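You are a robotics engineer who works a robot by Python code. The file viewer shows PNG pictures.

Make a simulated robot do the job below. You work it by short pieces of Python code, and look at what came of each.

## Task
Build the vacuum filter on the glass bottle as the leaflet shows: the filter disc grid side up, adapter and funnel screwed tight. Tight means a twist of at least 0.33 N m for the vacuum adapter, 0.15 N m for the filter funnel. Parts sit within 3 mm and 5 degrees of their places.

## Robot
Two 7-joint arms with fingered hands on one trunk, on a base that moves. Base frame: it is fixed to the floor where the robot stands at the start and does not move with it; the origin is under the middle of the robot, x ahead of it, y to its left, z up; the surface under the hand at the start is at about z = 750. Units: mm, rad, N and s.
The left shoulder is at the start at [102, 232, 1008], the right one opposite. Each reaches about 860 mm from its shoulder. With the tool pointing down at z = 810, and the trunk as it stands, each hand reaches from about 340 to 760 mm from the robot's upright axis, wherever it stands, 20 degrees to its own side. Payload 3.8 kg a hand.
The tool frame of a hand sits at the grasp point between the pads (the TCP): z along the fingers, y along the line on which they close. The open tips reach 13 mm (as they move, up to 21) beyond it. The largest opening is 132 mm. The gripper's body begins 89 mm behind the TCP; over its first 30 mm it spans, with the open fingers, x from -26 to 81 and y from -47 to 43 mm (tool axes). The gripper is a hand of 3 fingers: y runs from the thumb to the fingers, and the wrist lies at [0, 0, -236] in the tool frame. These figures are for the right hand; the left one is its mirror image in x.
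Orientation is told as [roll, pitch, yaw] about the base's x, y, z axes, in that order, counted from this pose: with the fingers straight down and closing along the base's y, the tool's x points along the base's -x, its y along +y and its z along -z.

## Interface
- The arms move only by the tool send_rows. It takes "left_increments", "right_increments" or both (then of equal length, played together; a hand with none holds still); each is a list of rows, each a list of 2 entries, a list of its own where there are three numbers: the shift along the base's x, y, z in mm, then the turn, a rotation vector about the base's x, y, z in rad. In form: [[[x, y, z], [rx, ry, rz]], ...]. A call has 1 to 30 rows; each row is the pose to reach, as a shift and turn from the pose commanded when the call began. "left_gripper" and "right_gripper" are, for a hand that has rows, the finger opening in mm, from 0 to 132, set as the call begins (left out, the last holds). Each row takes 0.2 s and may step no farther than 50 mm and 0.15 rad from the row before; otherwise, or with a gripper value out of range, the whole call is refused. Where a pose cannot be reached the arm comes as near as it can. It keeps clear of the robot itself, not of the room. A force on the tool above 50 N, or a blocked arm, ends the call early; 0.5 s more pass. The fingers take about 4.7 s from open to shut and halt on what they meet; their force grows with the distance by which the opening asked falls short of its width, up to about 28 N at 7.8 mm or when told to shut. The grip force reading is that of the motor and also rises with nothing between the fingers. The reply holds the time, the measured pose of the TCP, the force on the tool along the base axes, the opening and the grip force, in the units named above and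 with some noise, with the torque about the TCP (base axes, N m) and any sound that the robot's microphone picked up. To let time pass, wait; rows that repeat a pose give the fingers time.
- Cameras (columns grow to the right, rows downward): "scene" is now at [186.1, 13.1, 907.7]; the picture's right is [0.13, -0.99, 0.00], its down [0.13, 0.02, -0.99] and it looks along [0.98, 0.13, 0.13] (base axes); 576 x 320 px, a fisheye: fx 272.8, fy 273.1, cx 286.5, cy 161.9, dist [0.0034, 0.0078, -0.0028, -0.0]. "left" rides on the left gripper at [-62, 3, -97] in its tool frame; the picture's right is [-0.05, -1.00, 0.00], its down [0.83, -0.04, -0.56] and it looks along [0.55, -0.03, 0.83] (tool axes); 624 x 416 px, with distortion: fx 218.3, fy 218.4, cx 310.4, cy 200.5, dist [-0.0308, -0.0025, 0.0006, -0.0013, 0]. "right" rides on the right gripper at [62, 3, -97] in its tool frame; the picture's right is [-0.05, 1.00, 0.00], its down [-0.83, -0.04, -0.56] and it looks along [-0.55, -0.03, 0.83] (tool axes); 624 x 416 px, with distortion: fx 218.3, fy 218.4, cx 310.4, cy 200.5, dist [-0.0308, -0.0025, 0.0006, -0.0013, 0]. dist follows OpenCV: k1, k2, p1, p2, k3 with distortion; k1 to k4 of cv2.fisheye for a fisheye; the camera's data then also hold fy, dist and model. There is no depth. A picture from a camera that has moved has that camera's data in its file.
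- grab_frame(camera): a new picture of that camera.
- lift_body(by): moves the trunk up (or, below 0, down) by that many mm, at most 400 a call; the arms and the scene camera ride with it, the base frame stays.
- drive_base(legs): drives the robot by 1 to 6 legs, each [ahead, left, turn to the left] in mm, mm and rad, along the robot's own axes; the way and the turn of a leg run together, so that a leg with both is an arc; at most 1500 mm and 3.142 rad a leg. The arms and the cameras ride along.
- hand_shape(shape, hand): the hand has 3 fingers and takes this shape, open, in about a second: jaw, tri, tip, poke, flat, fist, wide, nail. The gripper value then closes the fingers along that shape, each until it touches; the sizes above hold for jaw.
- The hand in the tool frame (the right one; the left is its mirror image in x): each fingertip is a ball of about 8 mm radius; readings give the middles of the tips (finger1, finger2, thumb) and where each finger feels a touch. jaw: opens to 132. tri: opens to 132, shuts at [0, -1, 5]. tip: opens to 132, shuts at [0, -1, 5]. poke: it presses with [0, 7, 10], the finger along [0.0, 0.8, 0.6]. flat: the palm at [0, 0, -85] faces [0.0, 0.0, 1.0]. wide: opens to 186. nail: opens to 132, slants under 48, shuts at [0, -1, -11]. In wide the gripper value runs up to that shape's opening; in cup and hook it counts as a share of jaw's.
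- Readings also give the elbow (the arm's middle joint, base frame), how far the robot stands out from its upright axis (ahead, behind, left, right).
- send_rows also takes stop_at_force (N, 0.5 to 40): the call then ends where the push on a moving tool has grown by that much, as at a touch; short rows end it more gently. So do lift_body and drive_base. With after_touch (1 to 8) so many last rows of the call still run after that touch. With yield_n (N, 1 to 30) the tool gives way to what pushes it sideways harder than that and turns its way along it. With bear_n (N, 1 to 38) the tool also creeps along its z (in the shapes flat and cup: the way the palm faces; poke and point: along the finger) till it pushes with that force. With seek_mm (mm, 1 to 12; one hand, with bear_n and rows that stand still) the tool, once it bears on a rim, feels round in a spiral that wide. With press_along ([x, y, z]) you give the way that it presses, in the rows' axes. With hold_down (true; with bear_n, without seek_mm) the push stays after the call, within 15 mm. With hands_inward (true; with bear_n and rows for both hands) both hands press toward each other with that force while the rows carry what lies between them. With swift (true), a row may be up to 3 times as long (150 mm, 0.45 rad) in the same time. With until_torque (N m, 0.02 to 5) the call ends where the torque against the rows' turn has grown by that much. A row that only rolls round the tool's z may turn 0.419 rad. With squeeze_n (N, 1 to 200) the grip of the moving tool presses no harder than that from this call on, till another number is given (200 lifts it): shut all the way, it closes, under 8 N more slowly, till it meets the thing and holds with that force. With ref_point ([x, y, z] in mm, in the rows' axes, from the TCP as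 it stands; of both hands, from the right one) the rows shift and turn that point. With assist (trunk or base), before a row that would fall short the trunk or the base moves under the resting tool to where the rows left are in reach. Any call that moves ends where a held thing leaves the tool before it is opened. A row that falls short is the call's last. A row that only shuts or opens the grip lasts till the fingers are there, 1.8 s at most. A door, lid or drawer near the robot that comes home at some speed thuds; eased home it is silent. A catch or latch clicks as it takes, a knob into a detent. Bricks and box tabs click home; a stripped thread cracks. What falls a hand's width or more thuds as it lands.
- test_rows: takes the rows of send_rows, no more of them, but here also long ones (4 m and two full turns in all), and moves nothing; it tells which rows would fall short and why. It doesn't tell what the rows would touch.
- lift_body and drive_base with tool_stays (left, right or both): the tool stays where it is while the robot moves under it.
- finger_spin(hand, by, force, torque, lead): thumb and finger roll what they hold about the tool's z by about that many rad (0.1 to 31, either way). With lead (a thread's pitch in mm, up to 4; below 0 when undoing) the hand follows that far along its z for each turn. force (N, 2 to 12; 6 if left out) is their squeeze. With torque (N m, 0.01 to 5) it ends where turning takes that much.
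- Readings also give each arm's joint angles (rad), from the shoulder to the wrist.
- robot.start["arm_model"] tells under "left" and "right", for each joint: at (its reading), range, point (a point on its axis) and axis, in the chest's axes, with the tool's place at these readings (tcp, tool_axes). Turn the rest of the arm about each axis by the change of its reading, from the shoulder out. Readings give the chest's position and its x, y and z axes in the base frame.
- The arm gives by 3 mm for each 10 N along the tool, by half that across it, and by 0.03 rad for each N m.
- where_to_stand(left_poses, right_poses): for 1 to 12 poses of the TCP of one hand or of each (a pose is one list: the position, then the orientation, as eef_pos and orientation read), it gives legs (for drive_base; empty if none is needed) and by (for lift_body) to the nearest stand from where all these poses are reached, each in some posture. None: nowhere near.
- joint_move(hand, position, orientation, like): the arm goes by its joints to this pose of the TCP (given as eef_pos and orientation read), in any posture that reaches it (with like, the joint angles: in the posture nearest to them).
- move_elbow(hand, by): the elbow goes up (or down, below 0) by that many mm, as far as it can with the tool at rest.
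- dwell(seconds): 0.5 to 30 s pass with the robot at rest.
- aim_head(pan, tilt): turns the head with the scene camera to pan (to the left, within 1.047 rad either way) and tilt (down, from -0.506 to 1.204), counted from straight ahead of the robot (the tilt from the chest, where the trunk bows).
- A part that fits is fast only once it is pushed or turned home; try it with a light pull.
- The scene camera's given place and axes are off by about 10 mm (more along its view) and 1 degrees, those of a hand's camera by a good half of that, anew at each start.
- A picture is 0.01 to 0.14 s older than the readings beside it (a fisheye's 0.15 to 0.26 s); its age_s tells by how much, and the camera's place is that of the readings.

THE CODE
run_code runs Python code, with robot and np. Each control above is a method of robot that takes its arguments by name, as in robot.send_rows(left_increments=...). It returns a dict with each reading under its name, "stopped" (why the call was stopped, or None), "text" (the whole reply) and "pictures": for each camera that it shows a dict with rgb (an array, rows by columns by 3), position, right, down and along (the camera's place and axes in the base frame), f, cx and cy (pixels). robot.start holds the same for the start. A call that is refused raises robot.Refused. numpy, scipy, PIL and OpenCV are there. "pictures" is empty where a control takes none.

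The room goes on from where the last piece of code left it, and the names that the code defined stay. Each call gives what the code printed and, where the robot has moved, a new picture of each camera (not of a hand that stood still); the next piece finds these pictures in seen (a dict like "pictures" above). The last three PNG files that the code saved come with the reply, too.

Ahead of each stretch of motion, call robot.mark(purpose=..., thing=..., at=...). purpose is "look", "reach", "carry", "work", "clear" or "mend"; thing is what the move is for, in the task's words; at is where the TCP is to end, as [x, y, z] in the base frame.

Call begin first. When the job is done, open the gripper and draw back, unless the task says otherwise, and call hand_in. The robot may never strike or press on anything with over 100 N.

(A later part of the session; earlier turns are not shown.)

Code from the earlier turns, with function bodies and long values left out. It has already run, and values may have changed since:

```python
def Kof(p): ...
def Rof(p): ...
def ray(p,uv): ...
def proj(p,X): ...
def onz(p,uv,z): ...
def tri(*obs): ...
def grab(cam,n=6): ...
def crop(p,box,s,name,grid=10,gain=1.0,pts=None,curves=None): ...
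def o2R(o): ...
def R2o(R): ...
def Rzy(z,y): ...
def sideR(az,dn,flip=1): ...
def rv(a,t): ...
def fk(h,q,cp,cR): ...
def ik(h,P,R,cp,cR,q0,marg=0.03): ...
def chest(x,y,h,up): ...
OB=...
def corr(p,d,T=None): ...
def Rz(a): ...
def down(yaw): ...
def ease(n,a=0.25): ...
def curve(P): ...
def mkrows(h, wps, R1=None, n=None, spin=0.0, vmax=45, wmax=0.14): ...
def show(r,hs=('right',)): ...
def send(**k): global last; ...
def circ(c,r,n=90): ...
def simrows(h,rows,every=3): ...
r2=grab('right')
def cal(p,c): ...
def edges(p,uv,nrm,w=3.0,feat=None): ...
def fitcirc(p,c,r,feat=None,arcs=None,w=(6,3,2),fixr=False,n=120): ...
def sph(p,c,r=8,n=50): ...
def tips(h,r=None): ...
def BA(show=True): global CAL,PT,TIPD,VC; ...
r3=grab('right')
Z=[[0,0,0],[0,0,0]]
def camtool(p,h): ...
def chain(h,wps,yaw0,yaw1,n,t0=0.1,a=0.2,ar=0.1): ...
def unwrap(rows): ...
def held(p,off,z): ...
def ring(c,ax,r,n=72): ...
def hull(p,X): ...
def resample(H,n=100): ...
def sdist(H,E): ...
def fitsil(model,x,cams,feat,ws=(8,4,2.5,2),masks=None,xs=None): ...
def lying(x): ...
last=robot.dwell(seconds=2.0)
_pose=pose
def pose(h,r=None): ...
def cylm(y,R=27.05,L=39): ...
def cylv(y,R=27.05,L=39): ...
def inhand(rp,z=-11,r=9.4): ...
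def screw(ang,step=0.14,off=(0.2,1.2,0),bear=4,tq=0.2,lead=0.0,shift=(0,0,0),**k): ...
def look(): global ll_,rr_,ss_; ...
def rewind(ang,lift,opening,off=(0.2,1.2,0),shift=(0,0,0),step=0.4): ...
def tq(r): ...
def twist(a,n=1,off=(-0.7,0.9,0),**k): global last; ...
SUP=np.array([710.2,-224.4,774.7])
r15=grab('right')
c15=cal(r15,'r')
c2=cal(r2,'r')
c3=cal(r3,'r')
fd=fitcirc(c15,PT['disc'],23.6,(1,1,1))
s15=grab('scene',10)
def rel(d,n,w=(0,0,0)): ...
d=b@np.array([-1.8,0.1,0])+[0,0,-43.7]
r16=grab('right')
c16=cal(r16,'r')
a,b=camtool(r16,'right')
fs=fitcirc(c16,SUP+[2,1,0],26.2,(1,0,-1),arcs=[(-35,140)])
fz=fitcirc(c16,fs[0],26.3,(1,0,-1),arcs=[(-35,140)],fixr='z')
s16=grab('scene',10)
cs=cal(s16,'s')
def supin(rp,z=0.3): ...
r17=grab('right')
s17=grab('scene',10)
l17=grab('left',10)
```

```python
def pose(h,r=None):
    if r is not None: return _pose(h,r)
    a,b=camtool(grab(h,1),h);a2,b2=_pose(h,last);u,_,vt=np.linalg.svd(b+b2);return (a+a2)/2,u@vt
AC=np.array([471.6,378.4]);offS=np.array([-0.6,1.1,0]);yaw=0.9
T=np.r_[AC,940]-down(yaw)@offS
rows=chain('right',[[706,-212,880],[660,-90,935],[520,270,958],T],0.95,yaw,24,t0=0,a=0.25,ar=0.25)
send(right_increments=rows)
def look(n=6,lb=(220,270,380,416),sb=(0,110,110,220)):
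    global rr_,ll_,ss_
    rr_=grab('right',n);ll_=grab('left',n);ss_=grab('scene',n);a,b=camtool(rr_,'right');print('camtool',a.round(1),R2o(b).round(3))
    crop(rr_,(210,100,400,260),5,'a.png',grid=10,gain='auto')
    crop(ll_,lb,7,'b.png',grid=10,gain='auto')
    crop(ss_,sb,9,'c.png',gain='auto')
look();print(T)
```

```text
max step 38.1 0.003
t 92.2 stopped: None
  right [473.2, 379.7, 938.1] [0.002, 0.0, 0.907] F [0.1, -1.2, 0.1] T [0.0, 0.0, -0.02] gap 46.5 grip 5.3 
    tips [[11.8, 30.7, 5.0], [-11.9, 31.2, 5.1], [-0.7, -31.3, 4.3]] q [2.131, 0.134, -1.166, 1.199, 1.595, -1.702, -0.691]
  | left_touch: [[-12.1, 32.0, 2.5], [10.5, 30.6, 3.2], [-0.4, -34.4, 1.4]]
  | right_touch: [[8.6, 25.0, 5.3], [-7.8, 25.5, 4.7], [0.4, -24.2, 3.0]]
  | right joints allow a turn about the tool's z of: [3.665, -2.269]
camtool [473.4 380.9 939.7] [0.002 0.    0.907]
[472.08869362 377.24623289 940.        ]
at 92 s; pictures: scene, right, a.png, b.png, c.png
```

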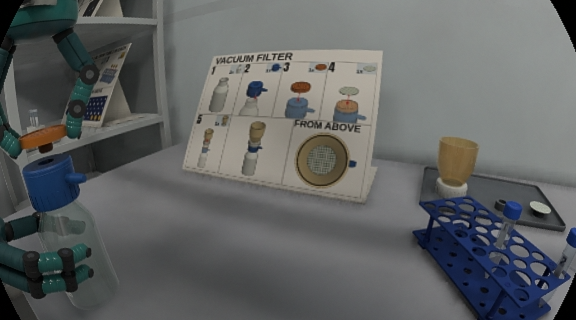

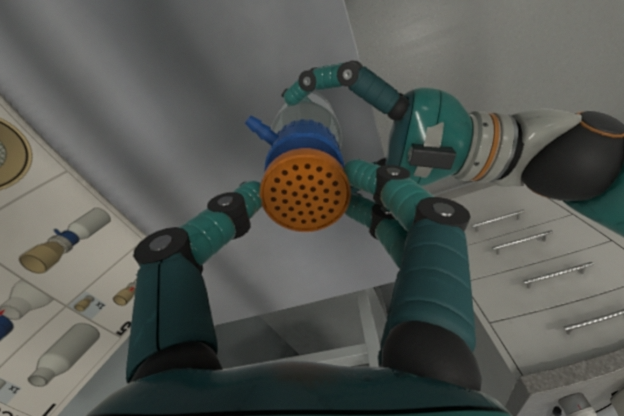

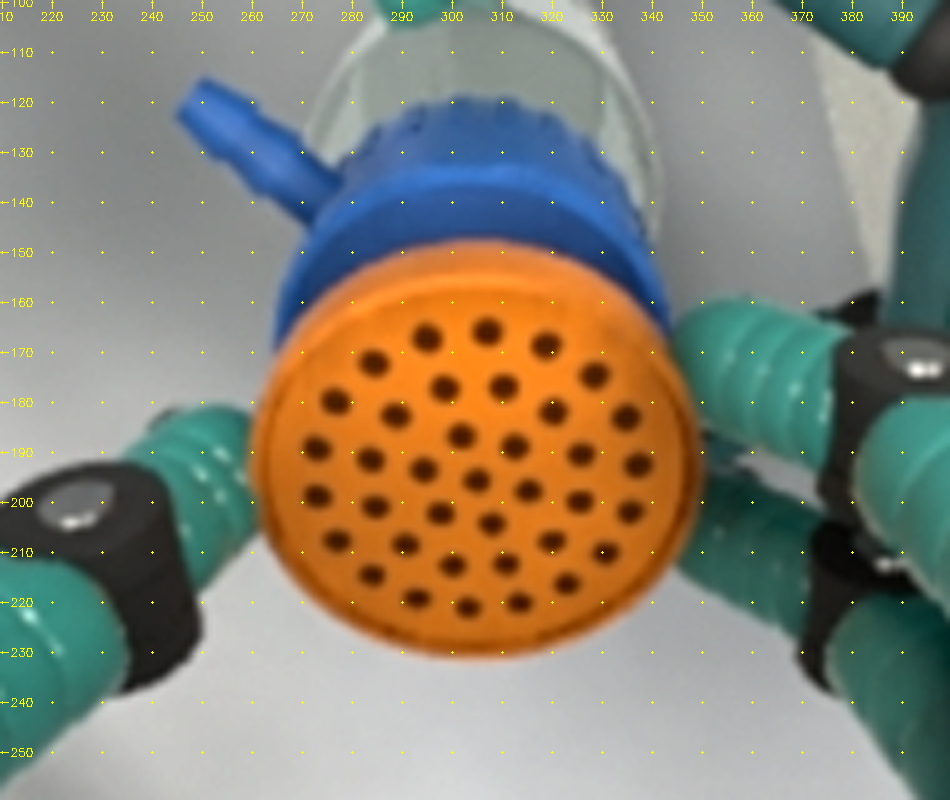

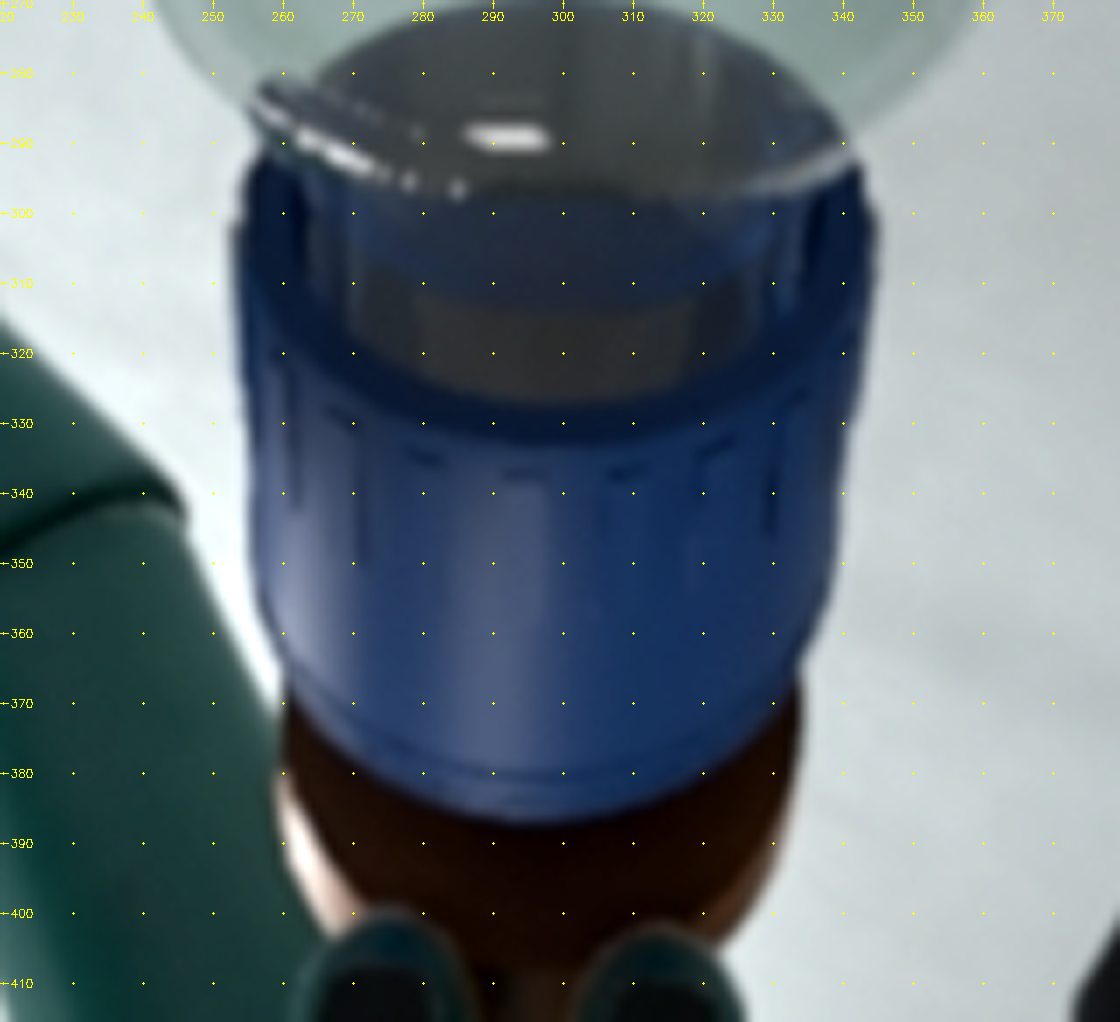

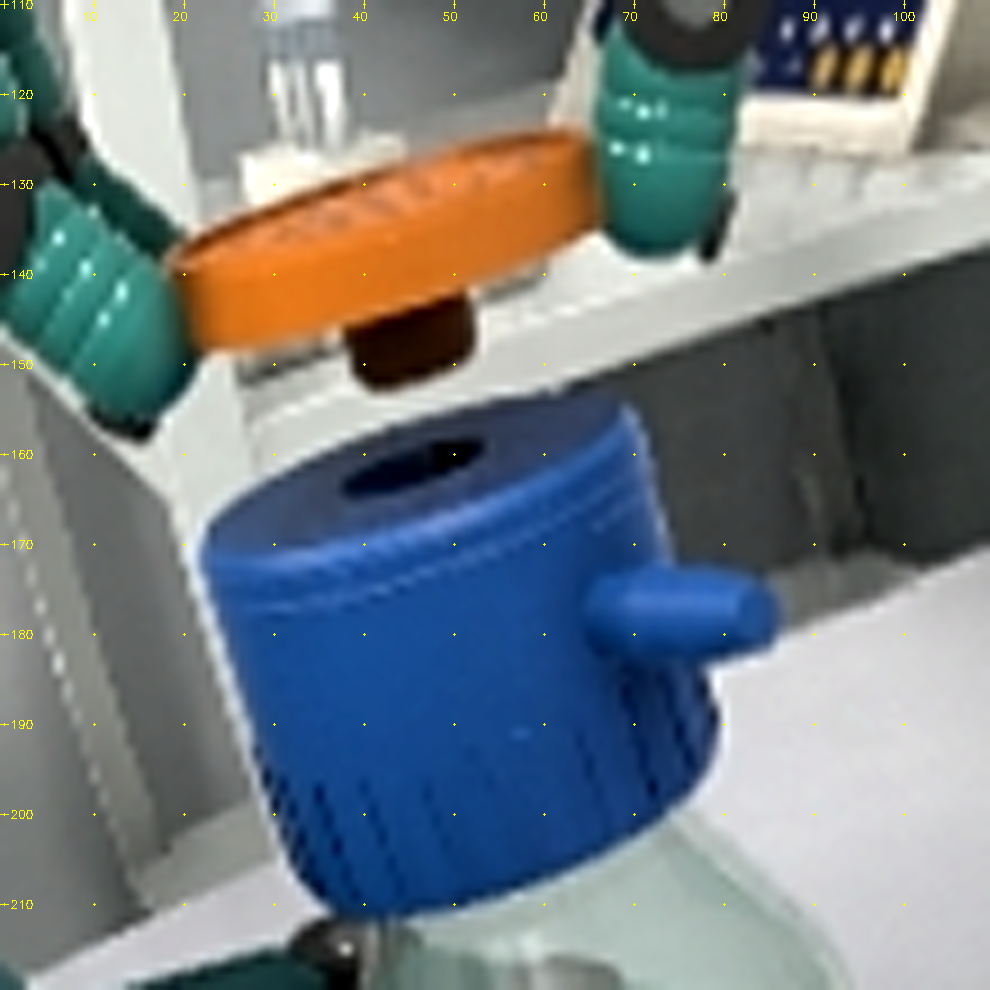

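```python
def settle():
    global last
    last=robot.dwell(seconds=0.5);print(last['t'],last['right_eef_pos'],last['right_orientation'],last.get('right_mean force'))
settle();look()
cr,cl,cs=cal(rr_,'r'),cal(ll_,'l'),cal(ss_,'s')
adm=lambda y:np.r_[circ(y[:3],26.3,72),circ(y[:3]-[0,0,5],26.9,72),circ(y[:3]-[0,0,39.5],27.2,72)]
spm=lambda y:np.r_[circ(y[:3],26.2,72),circ(y[:3]-[0,0,8],26.2,72)]
ya,e=fitsil(adm,[*AC,910.5],[cl,cs],(-0.7,-0.7,1),ws=(5,3,2));print('adapter',ya,e)
ys,e=fitsil(spm,[*AC,939],[cl,cs],(0.5,-0.5,-1),ws=(5,3,2),masks=[lambda E:(E[:,1]>365)&(E[:,1]<400)&(E[:,0]>300),lambda E:(E[:,0]>20)&(E[:,0]<64)]);print('support',ys,e)
```

```text
92.7 [473.4, 379.3, 938.3] [0.002, -0.002, 0.907] [-0.22, 0.09, -0.26]
camtool [473.9 379.6 940. ] [-0.    -0.002  0.907]
adapter [471.42821395 379.06657384 911.89839595] 0.3533148820972072
support [470.66549225 379.03016108 940.87070611] 0.373002309623231
at 93 s; pictures: scene, a.png, b.png, c.png
```

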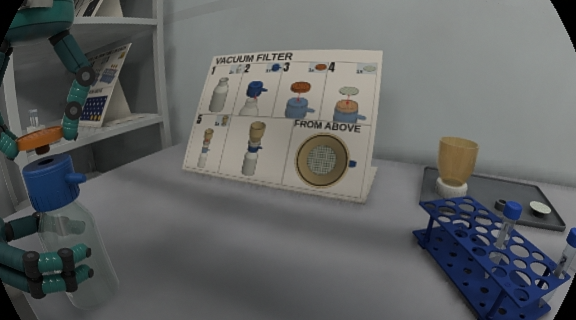

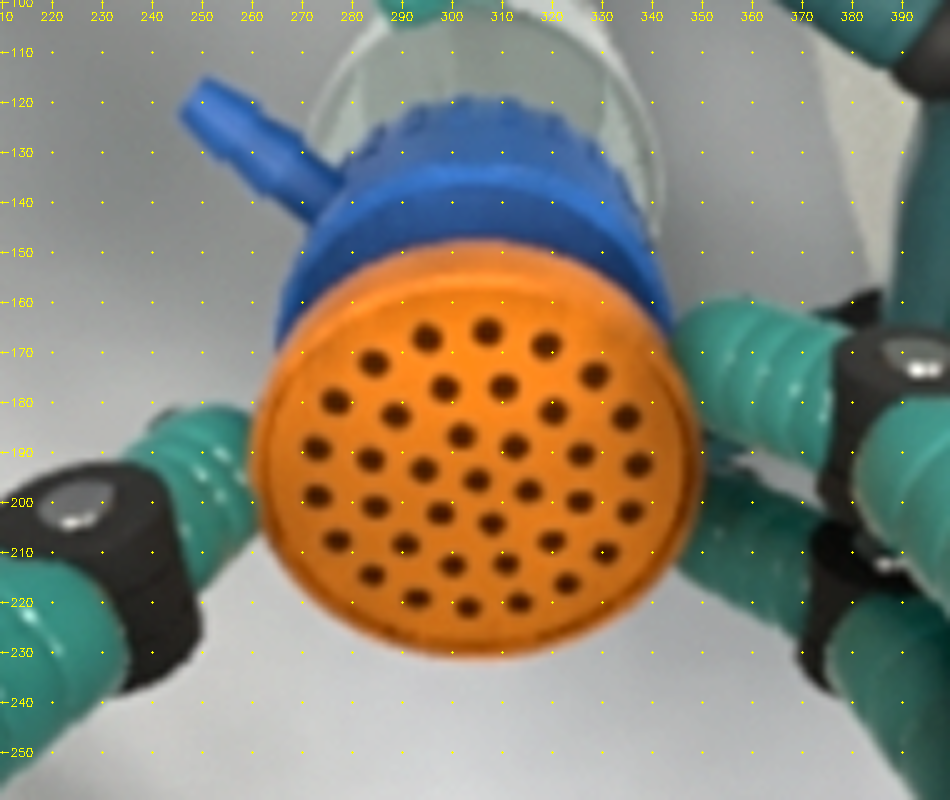

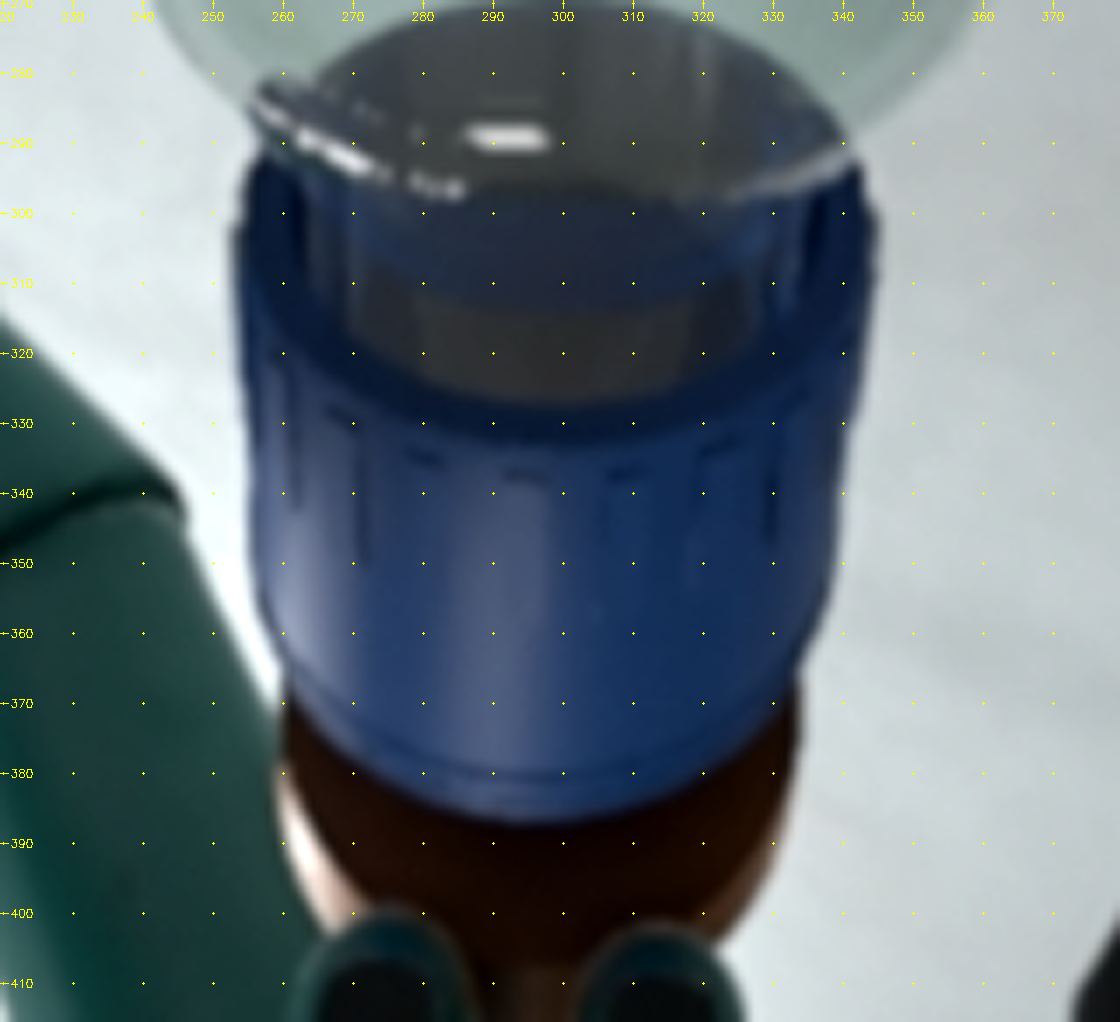

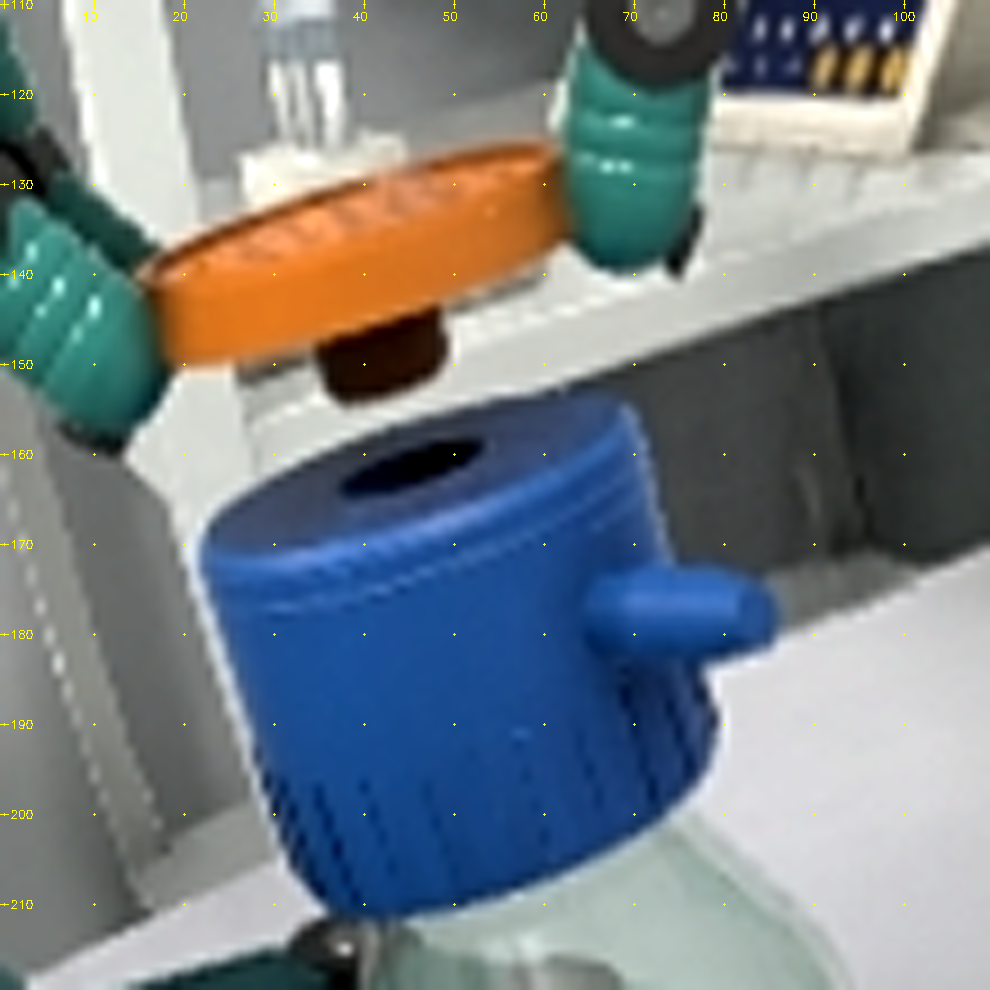

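```python
send(right_increments=[[[0.5,-0.1,-d],[0,0,0]] for d in(4,8,10,12,14,16,18,19.5,20.5,21.5,22.5,23.5)],stop_at_force=2.5)
look()
cr,cl,cs=cal(rr_,'r'),cal(ll_,'l'),cal(ss_,'s')
```

```text
t 95.2 stopped: stopped in row 10 (right hand): the force on the tool changed by as much as was asked; the commanded pose now lies on the row's line, as far along as the tool got
  right [473.7, 377.4, 919.9] [0.004, -0.002, 0.907] F [-0.9, 0.5, 1.7] T [0.04, 0.03, -0.02] gap 46.0 grip 6.1 
    tips [[11.8, 30.7, 5.0], [-11.9, 31.2, 5.1], [-0.7, -31.3, 4.3]] q [2.094, 0.14, -1.183, 1.227, 1.571, -1.679, -0.682]
  | left_touch: [[-12.7, 31.8, 2.8], [11.2, 31.2, 3.0], [0.8, -34.4, 1.1]]
  | right_touch: [[8.7, 26.0, 5.9], [-8.0, 26.8, 6.4], [-0.1, -23.6, 2.9]]
  | right joints allow a turn about the tool's z of: [3.665, -2.269]
  | stopped in row 10 (right hand): the force on the tool changed by as much as was asked; the commanded pose now lies on the row's line, as far along as the tool got
camtool [475.  376.  920.8] [ 0.002 -0.002  0.905]
at 95 s; pictures: scene, right, a.png, b.png, c.png
```

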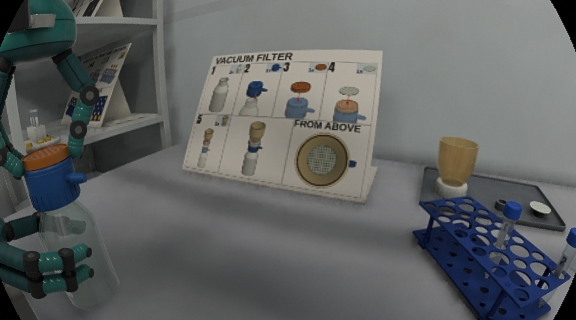

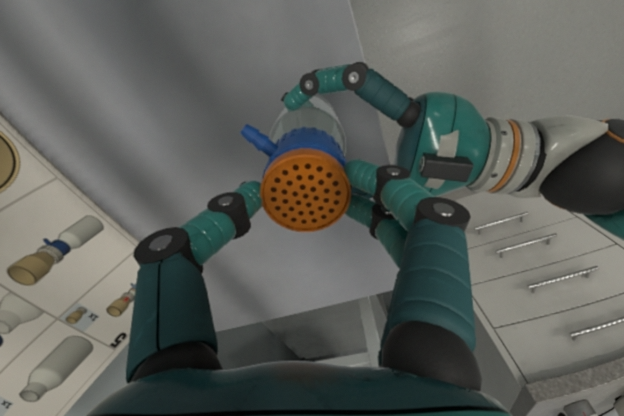

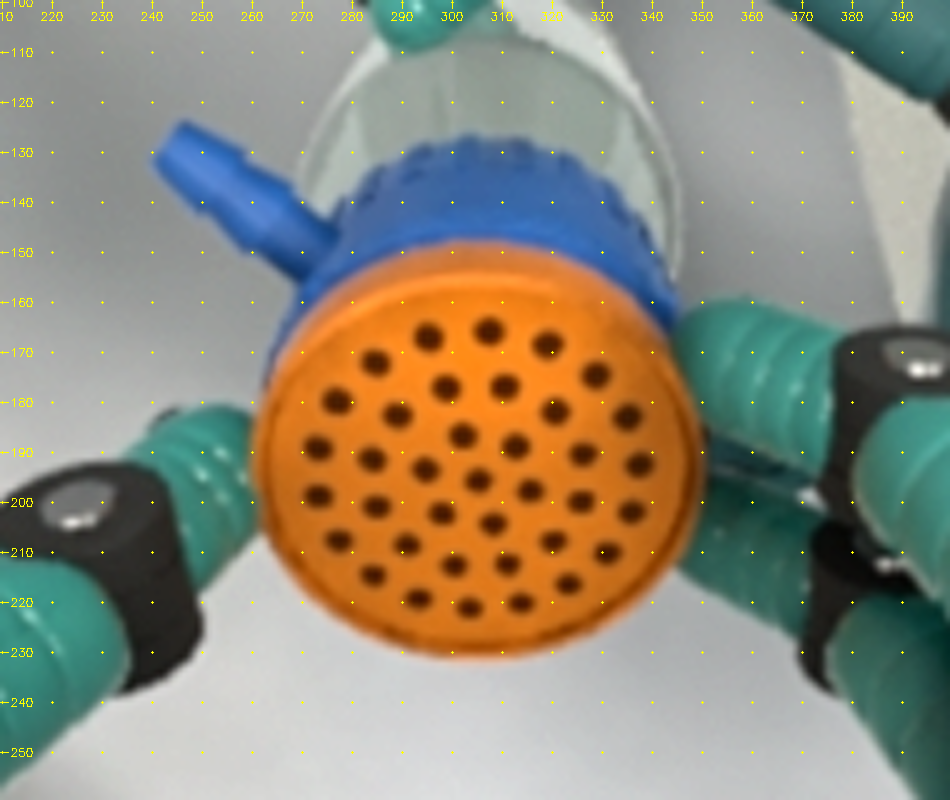

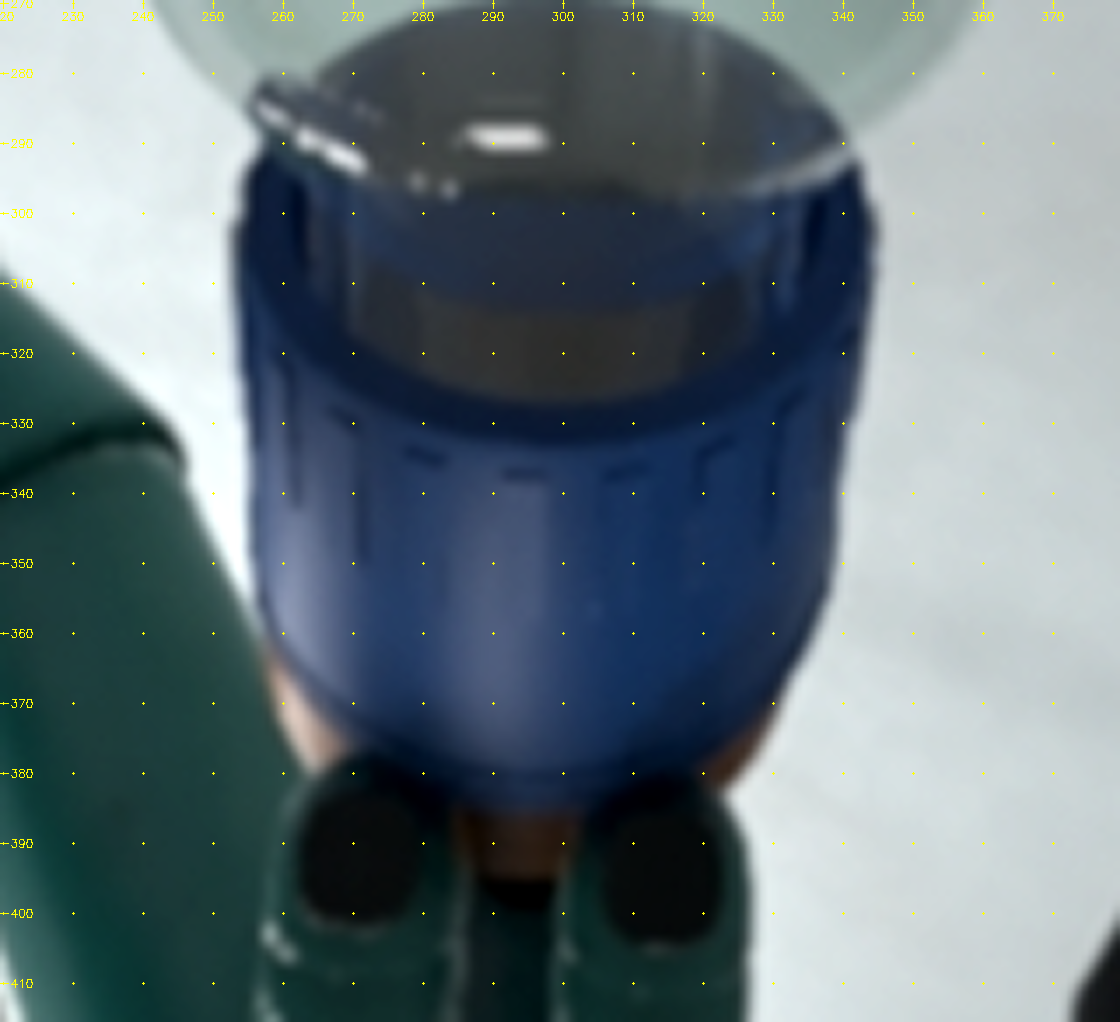

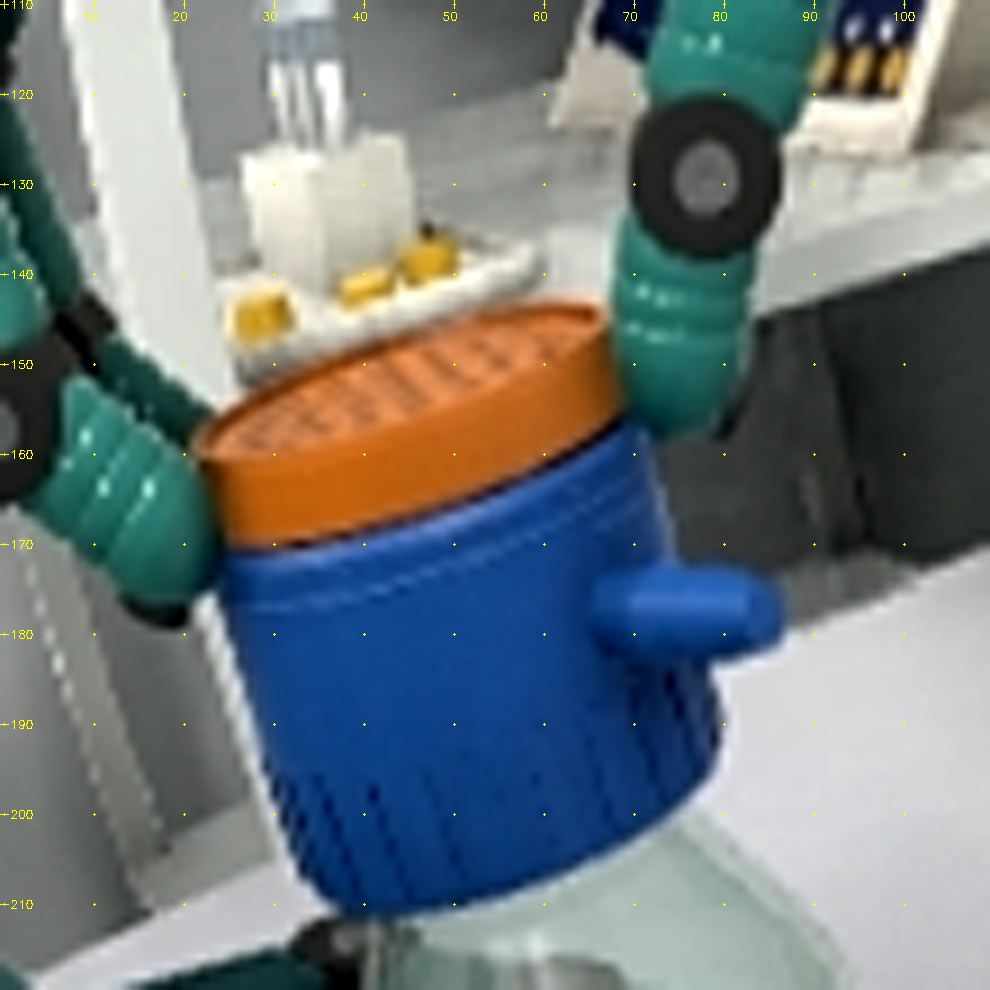

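```python
robot.mark(purpose="clear",thing="orange filter support",at=[473,378,950])
send(right_increments=[Z]+rel([0,0,30],3),right_gripper=60)
look(4);r18,l18,s18=rr_,ll_,ss_
cr,cl,cs=cal(rr_,'r'),cal(ll_,'l'),cal(ss_,'s')
ya,e=fitsil(adm,[*AC,911.5],[cl,cs],(-0.7,-0.7,1),ws=(5,3,2),masks=[None,lambda E:E[:,1]>172]);print('adapter',ya,e)
ys,e=fitsil(spm,[*AC,920],[cl,cs],(0.5,-0.5,-1),ws=(4,3,2),masks=[lambda E:(E[:,1]>372),None]);print('support',ys,e)
print(fitcirc(cr,ys,26.3,(1,0,-1),arcs=[(-35,140)]))
```

```text
t 97.2 stopped: None
  right [473.2, 375.9, 951.4] [0.002, -0.002, 0.907] F [-0.7, 0.0, -1.3] T [0.04, -0.01, -0.01] gap 59.4 grip 0.1 
    tips [[12.6, 37.6, 5.2], [-11.6, 37.0, 4.7], [0.6, -39.2, 4.2]] q [2.14, 0.145, -1.145, 1.206, 1.597, -1.723, -0.689]
  | left_touch: [[-11.9, 31.4, 3.7], [10.8, 30.6, 3.5], [0.7, -35.1, 1.2]]
  | right joints allow a turn about the tool's z of: [3.665, -2.269]
camtool [474.  376.4 952.2] [ 0.002 -0.003  0.904]
adapter [471.38359308 378.77934929 911.77870831] 0.30497021764316046
support [472.56012267 377.5718308  920.44926292] 0.27310514707487404
(array([473.36678455, 378.03769758, 920.44926292]), np.float64(26.368140448359572), 0.09665220411023731)
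at 97 s; pictures: scene, right, a.png, b.png, c.png
```

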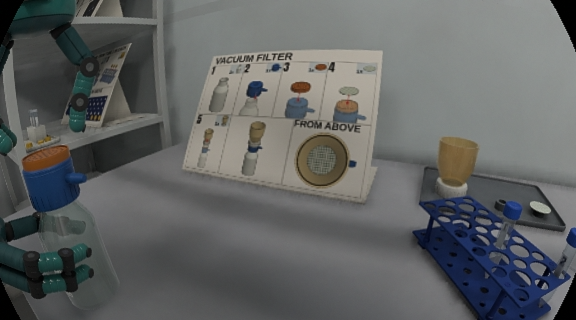

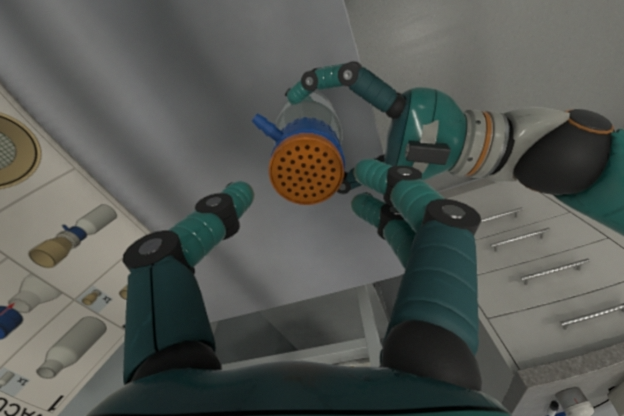

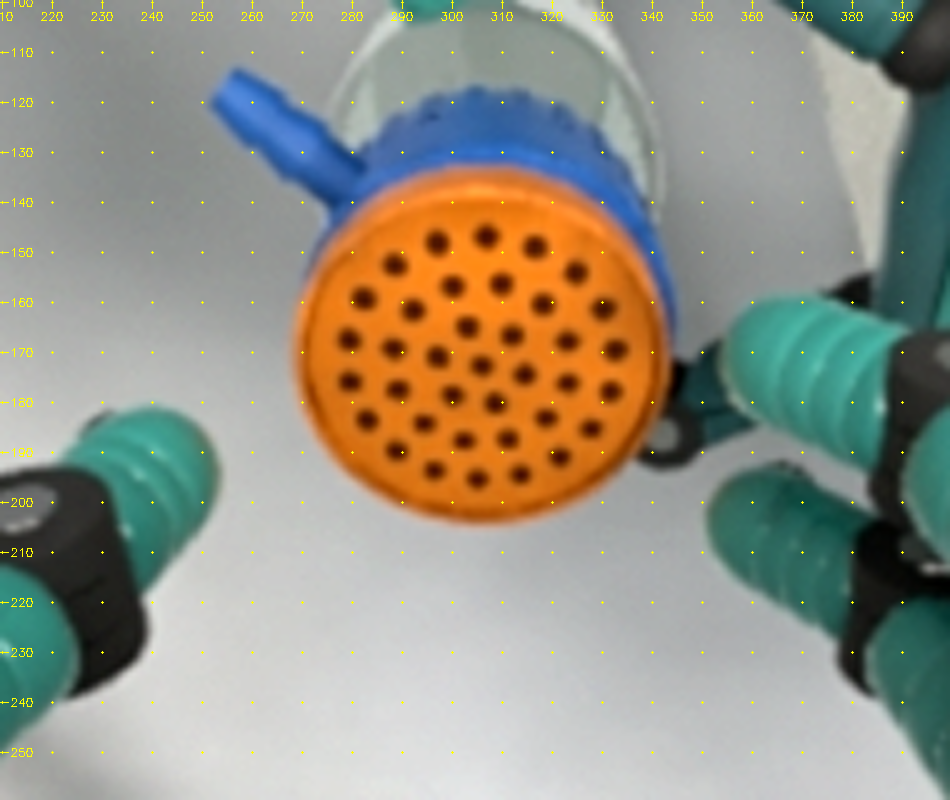

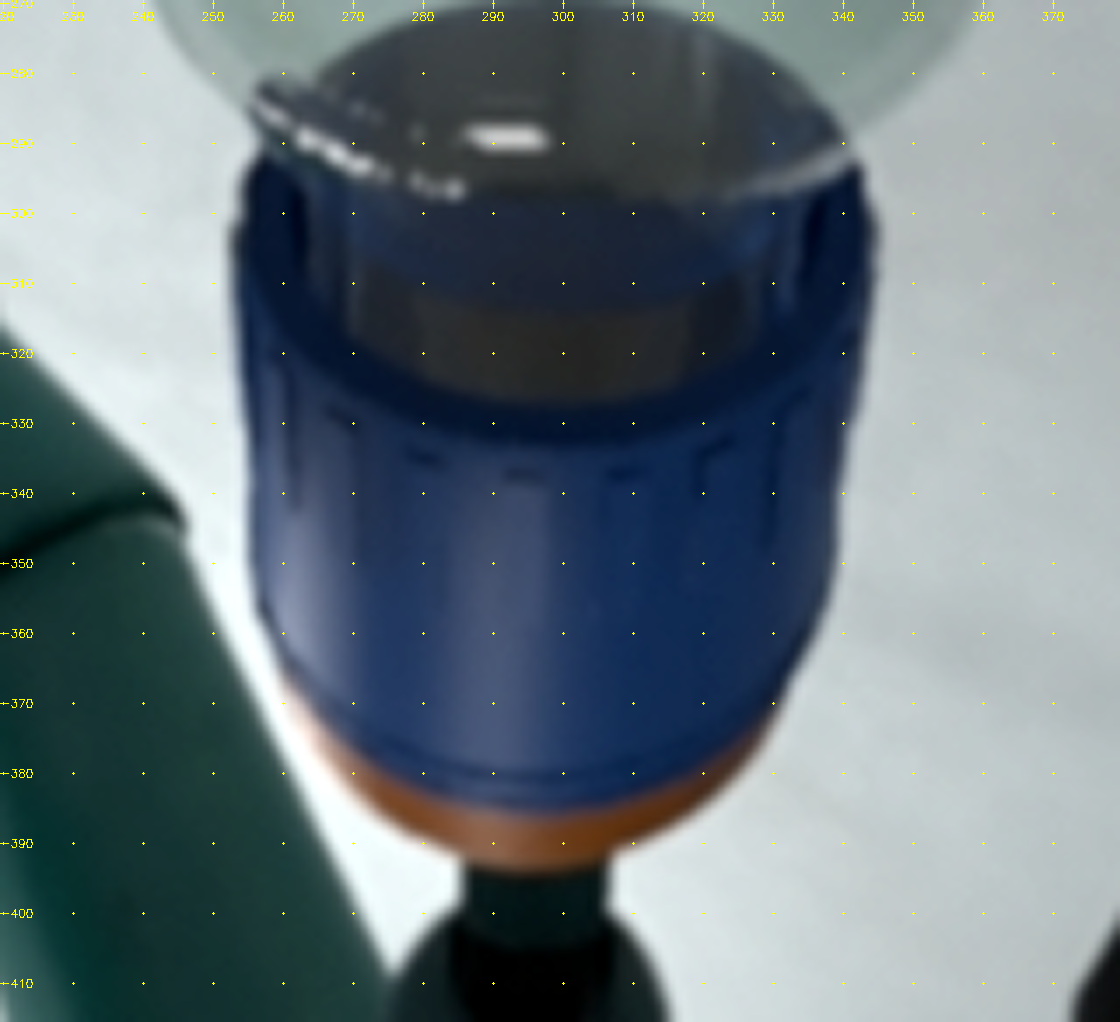

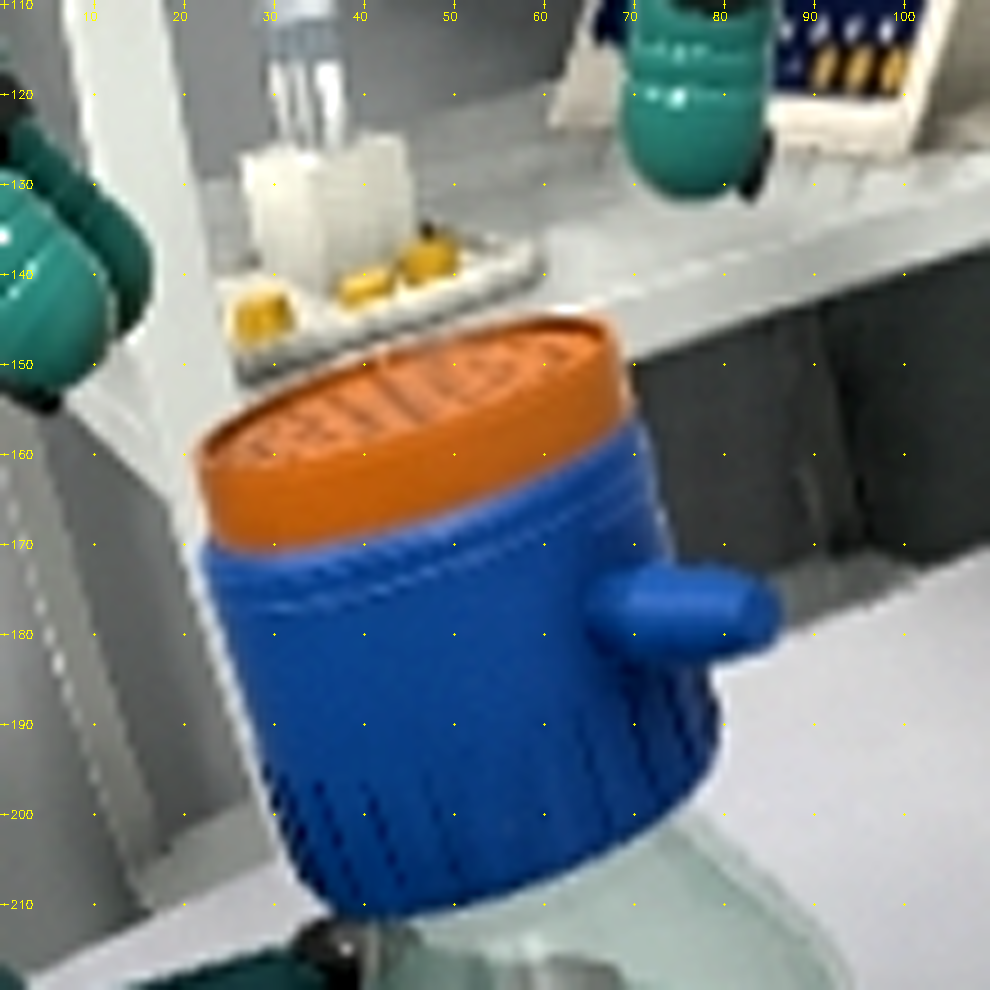

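```python
SC=np.array([472.4,377.9,920.2])
DI=np.array([677.8,-301.7,768.5]);yaw=0.35
robot.mark(purpose="reach",thing="filter disc",at=[*DI[:2],773])
rows=chain('right',[[520,260,958],[650,-170,920],[*DI[:2],805]],0.905,yaw,25,t0=0.0,a=0.22,ar=0.2)
send(right_increments=rows)
def discin(rp,X,r=23.75,arcs=None):
    c=cal(rp,'r');a,b=camtool(rp,'right');f=fitcirc(c,X,r,(1,1,1),fixr='z',arcs=arcs,w=(8,4,2.5));return f[0].round(2),(b.T@(f[0]-a)).round(2),round(f[2],2)
r19=grab('right');print(discin(r19,DI),camtool(r19,'right')[0])
for rp in (r2,r3,r15,r16,r17): print(discin(rp,DI)[0])
crop(r19,(210,80,400,260),5,'a.png',grid=10,gain='auto')
```

```text
max step 36.8 0.026
t 102.7 stopped: None
  right [676.9, -301.3, 803.9] [-0.002, 0.004, 0.345] F [-1.0, 0.1, -0.3] T [0.0, -0.01, -0.04] gap 59.5 grip 0.1 
    tips [[12.6, 37.6, 5.2], [-11.6, 37.0, 4.7], [0.6, -39.2, 4.2]] q [1.213, 1.768, -1.134, 1.637, 1.754, -1.19, -1.463]
  | left_touch: [[-12.2, 31.8, 2.9], [11.2, 31.4, 3.1], [0.1, -34.7, 1.4]]
  | right joints allow a turn about the tool's z of: [4.363, -1.396]
(array([ 679.11, -301.93,  769.87]), array([ 0.04,  0.23, 34.18]), 0.12) [ 679.24987816 -301.98373787  804.04568485]
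[ 677.42 -302.55  769.82]
[ 677.6  -301.81  768.67]
[ 679.97 -300.99  769.61]
[ 678.72 -300.29  770.29]
[ 678.06 -300.72  770.4 ]
at 103 s; pictures: scene, right, a.png
```

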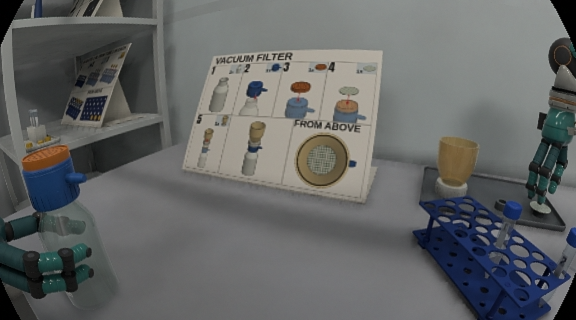

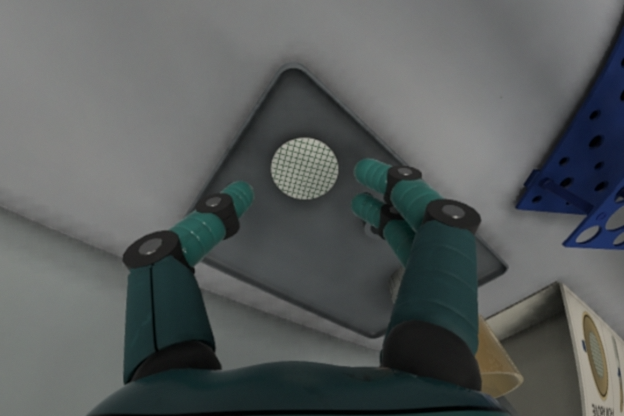

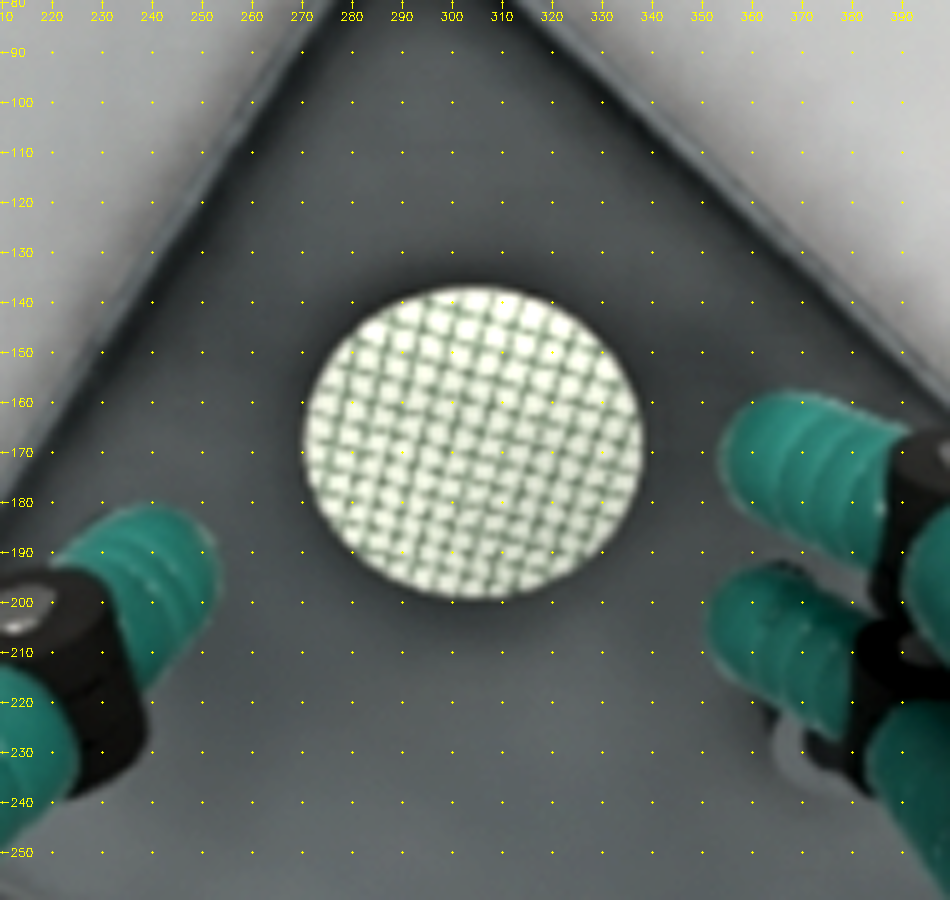

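```python
send(right_increments=rel([0,0,-28.3],4))
r20=grab('right');print(discin(r20,DI),camtool(r20,'right')[0])
send(right_increments=[Z],right_gripper=0,squeeze_n=3)
if last['right_grip_force']<2: send(right_increments=[Z]*4)
r21=grab('right');print(discin(r21,DI))
crop(r20,(210,120,400,260),5,'a.png',grid=10,gain='auto');crop(r21,(210,120,400,260),5,'b.png',grid=10,gain='auto')
crop(grab('scene',10),(500,170,576,230),12,'c.png',gain='auto')
```

```text
t 103.8 stopped: None
  right [677.5, -301.1, 775.2] [-0.003, 0.006, 0.345] F [-0.2, -0.8, -0.7] T [0.01, 0.0, 0.01] gap 59.5 grip 0.0 
    tips [[12.6, 37.6, 5.2], [-11.6, 37.0, 4.7], [0.6, -39.2, 4.2]] q [1.175, 1.73, -1.152, 1.618, 1.728, -1.136, -1.457]
  | left_touch: [[-11.9, 31.6, 3.4], [10.7, 30.5, 3.4], [0.2, -35.5, 1.2]]
  | right joints allow a turn about the tool's z of: [4.363, -1.396]
(array([ 679.33, -301.29,  770.34]), array([-0.41,  0.21,  6.43]), 0.11) [ 679.02713043 -301.57244739  776.76827506]
t 105.2 stopped: None
  right [677.6, -300.9, 775.4] [-0.003, 0.004, 0.345] F [-0.5, -0.8, 0.1] T [-0.01, -0.02, 0.0] gap 41.5 grip 2.7 
    tips [[12.6, 29.4, 4.2], [-11.9, 29.1, 4.5], [0.3, -29.2, 4.1]] q [1.175, 1.73, -1.15, 1.62, 1.728, -1.136, -1.457]
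  | left_mean force: [-0.03, -0.15, 0.02]
  | left_touch: [[-12.1, 31.8, 2.6], [10.9, 30.6, 3.1], [0.4, -34.4, 0.8]]
  | right_mean force: [0.24, 0.15, 0.02]
  | right_touch: [[9.1, 22.8, 5.3], [-8.2, 22.7, 5.4], [0.3, -21.9, 4.7]]
  | right joints allow a turn about the tool's z of: [4.363, -1.396]
(array([ 678.61, -300.39,  770.4 ]), array([0.06, 1.17, 6.71]), 0.15)
at 105 s; pictures: scene, right, a.png, b.png, c.png
```

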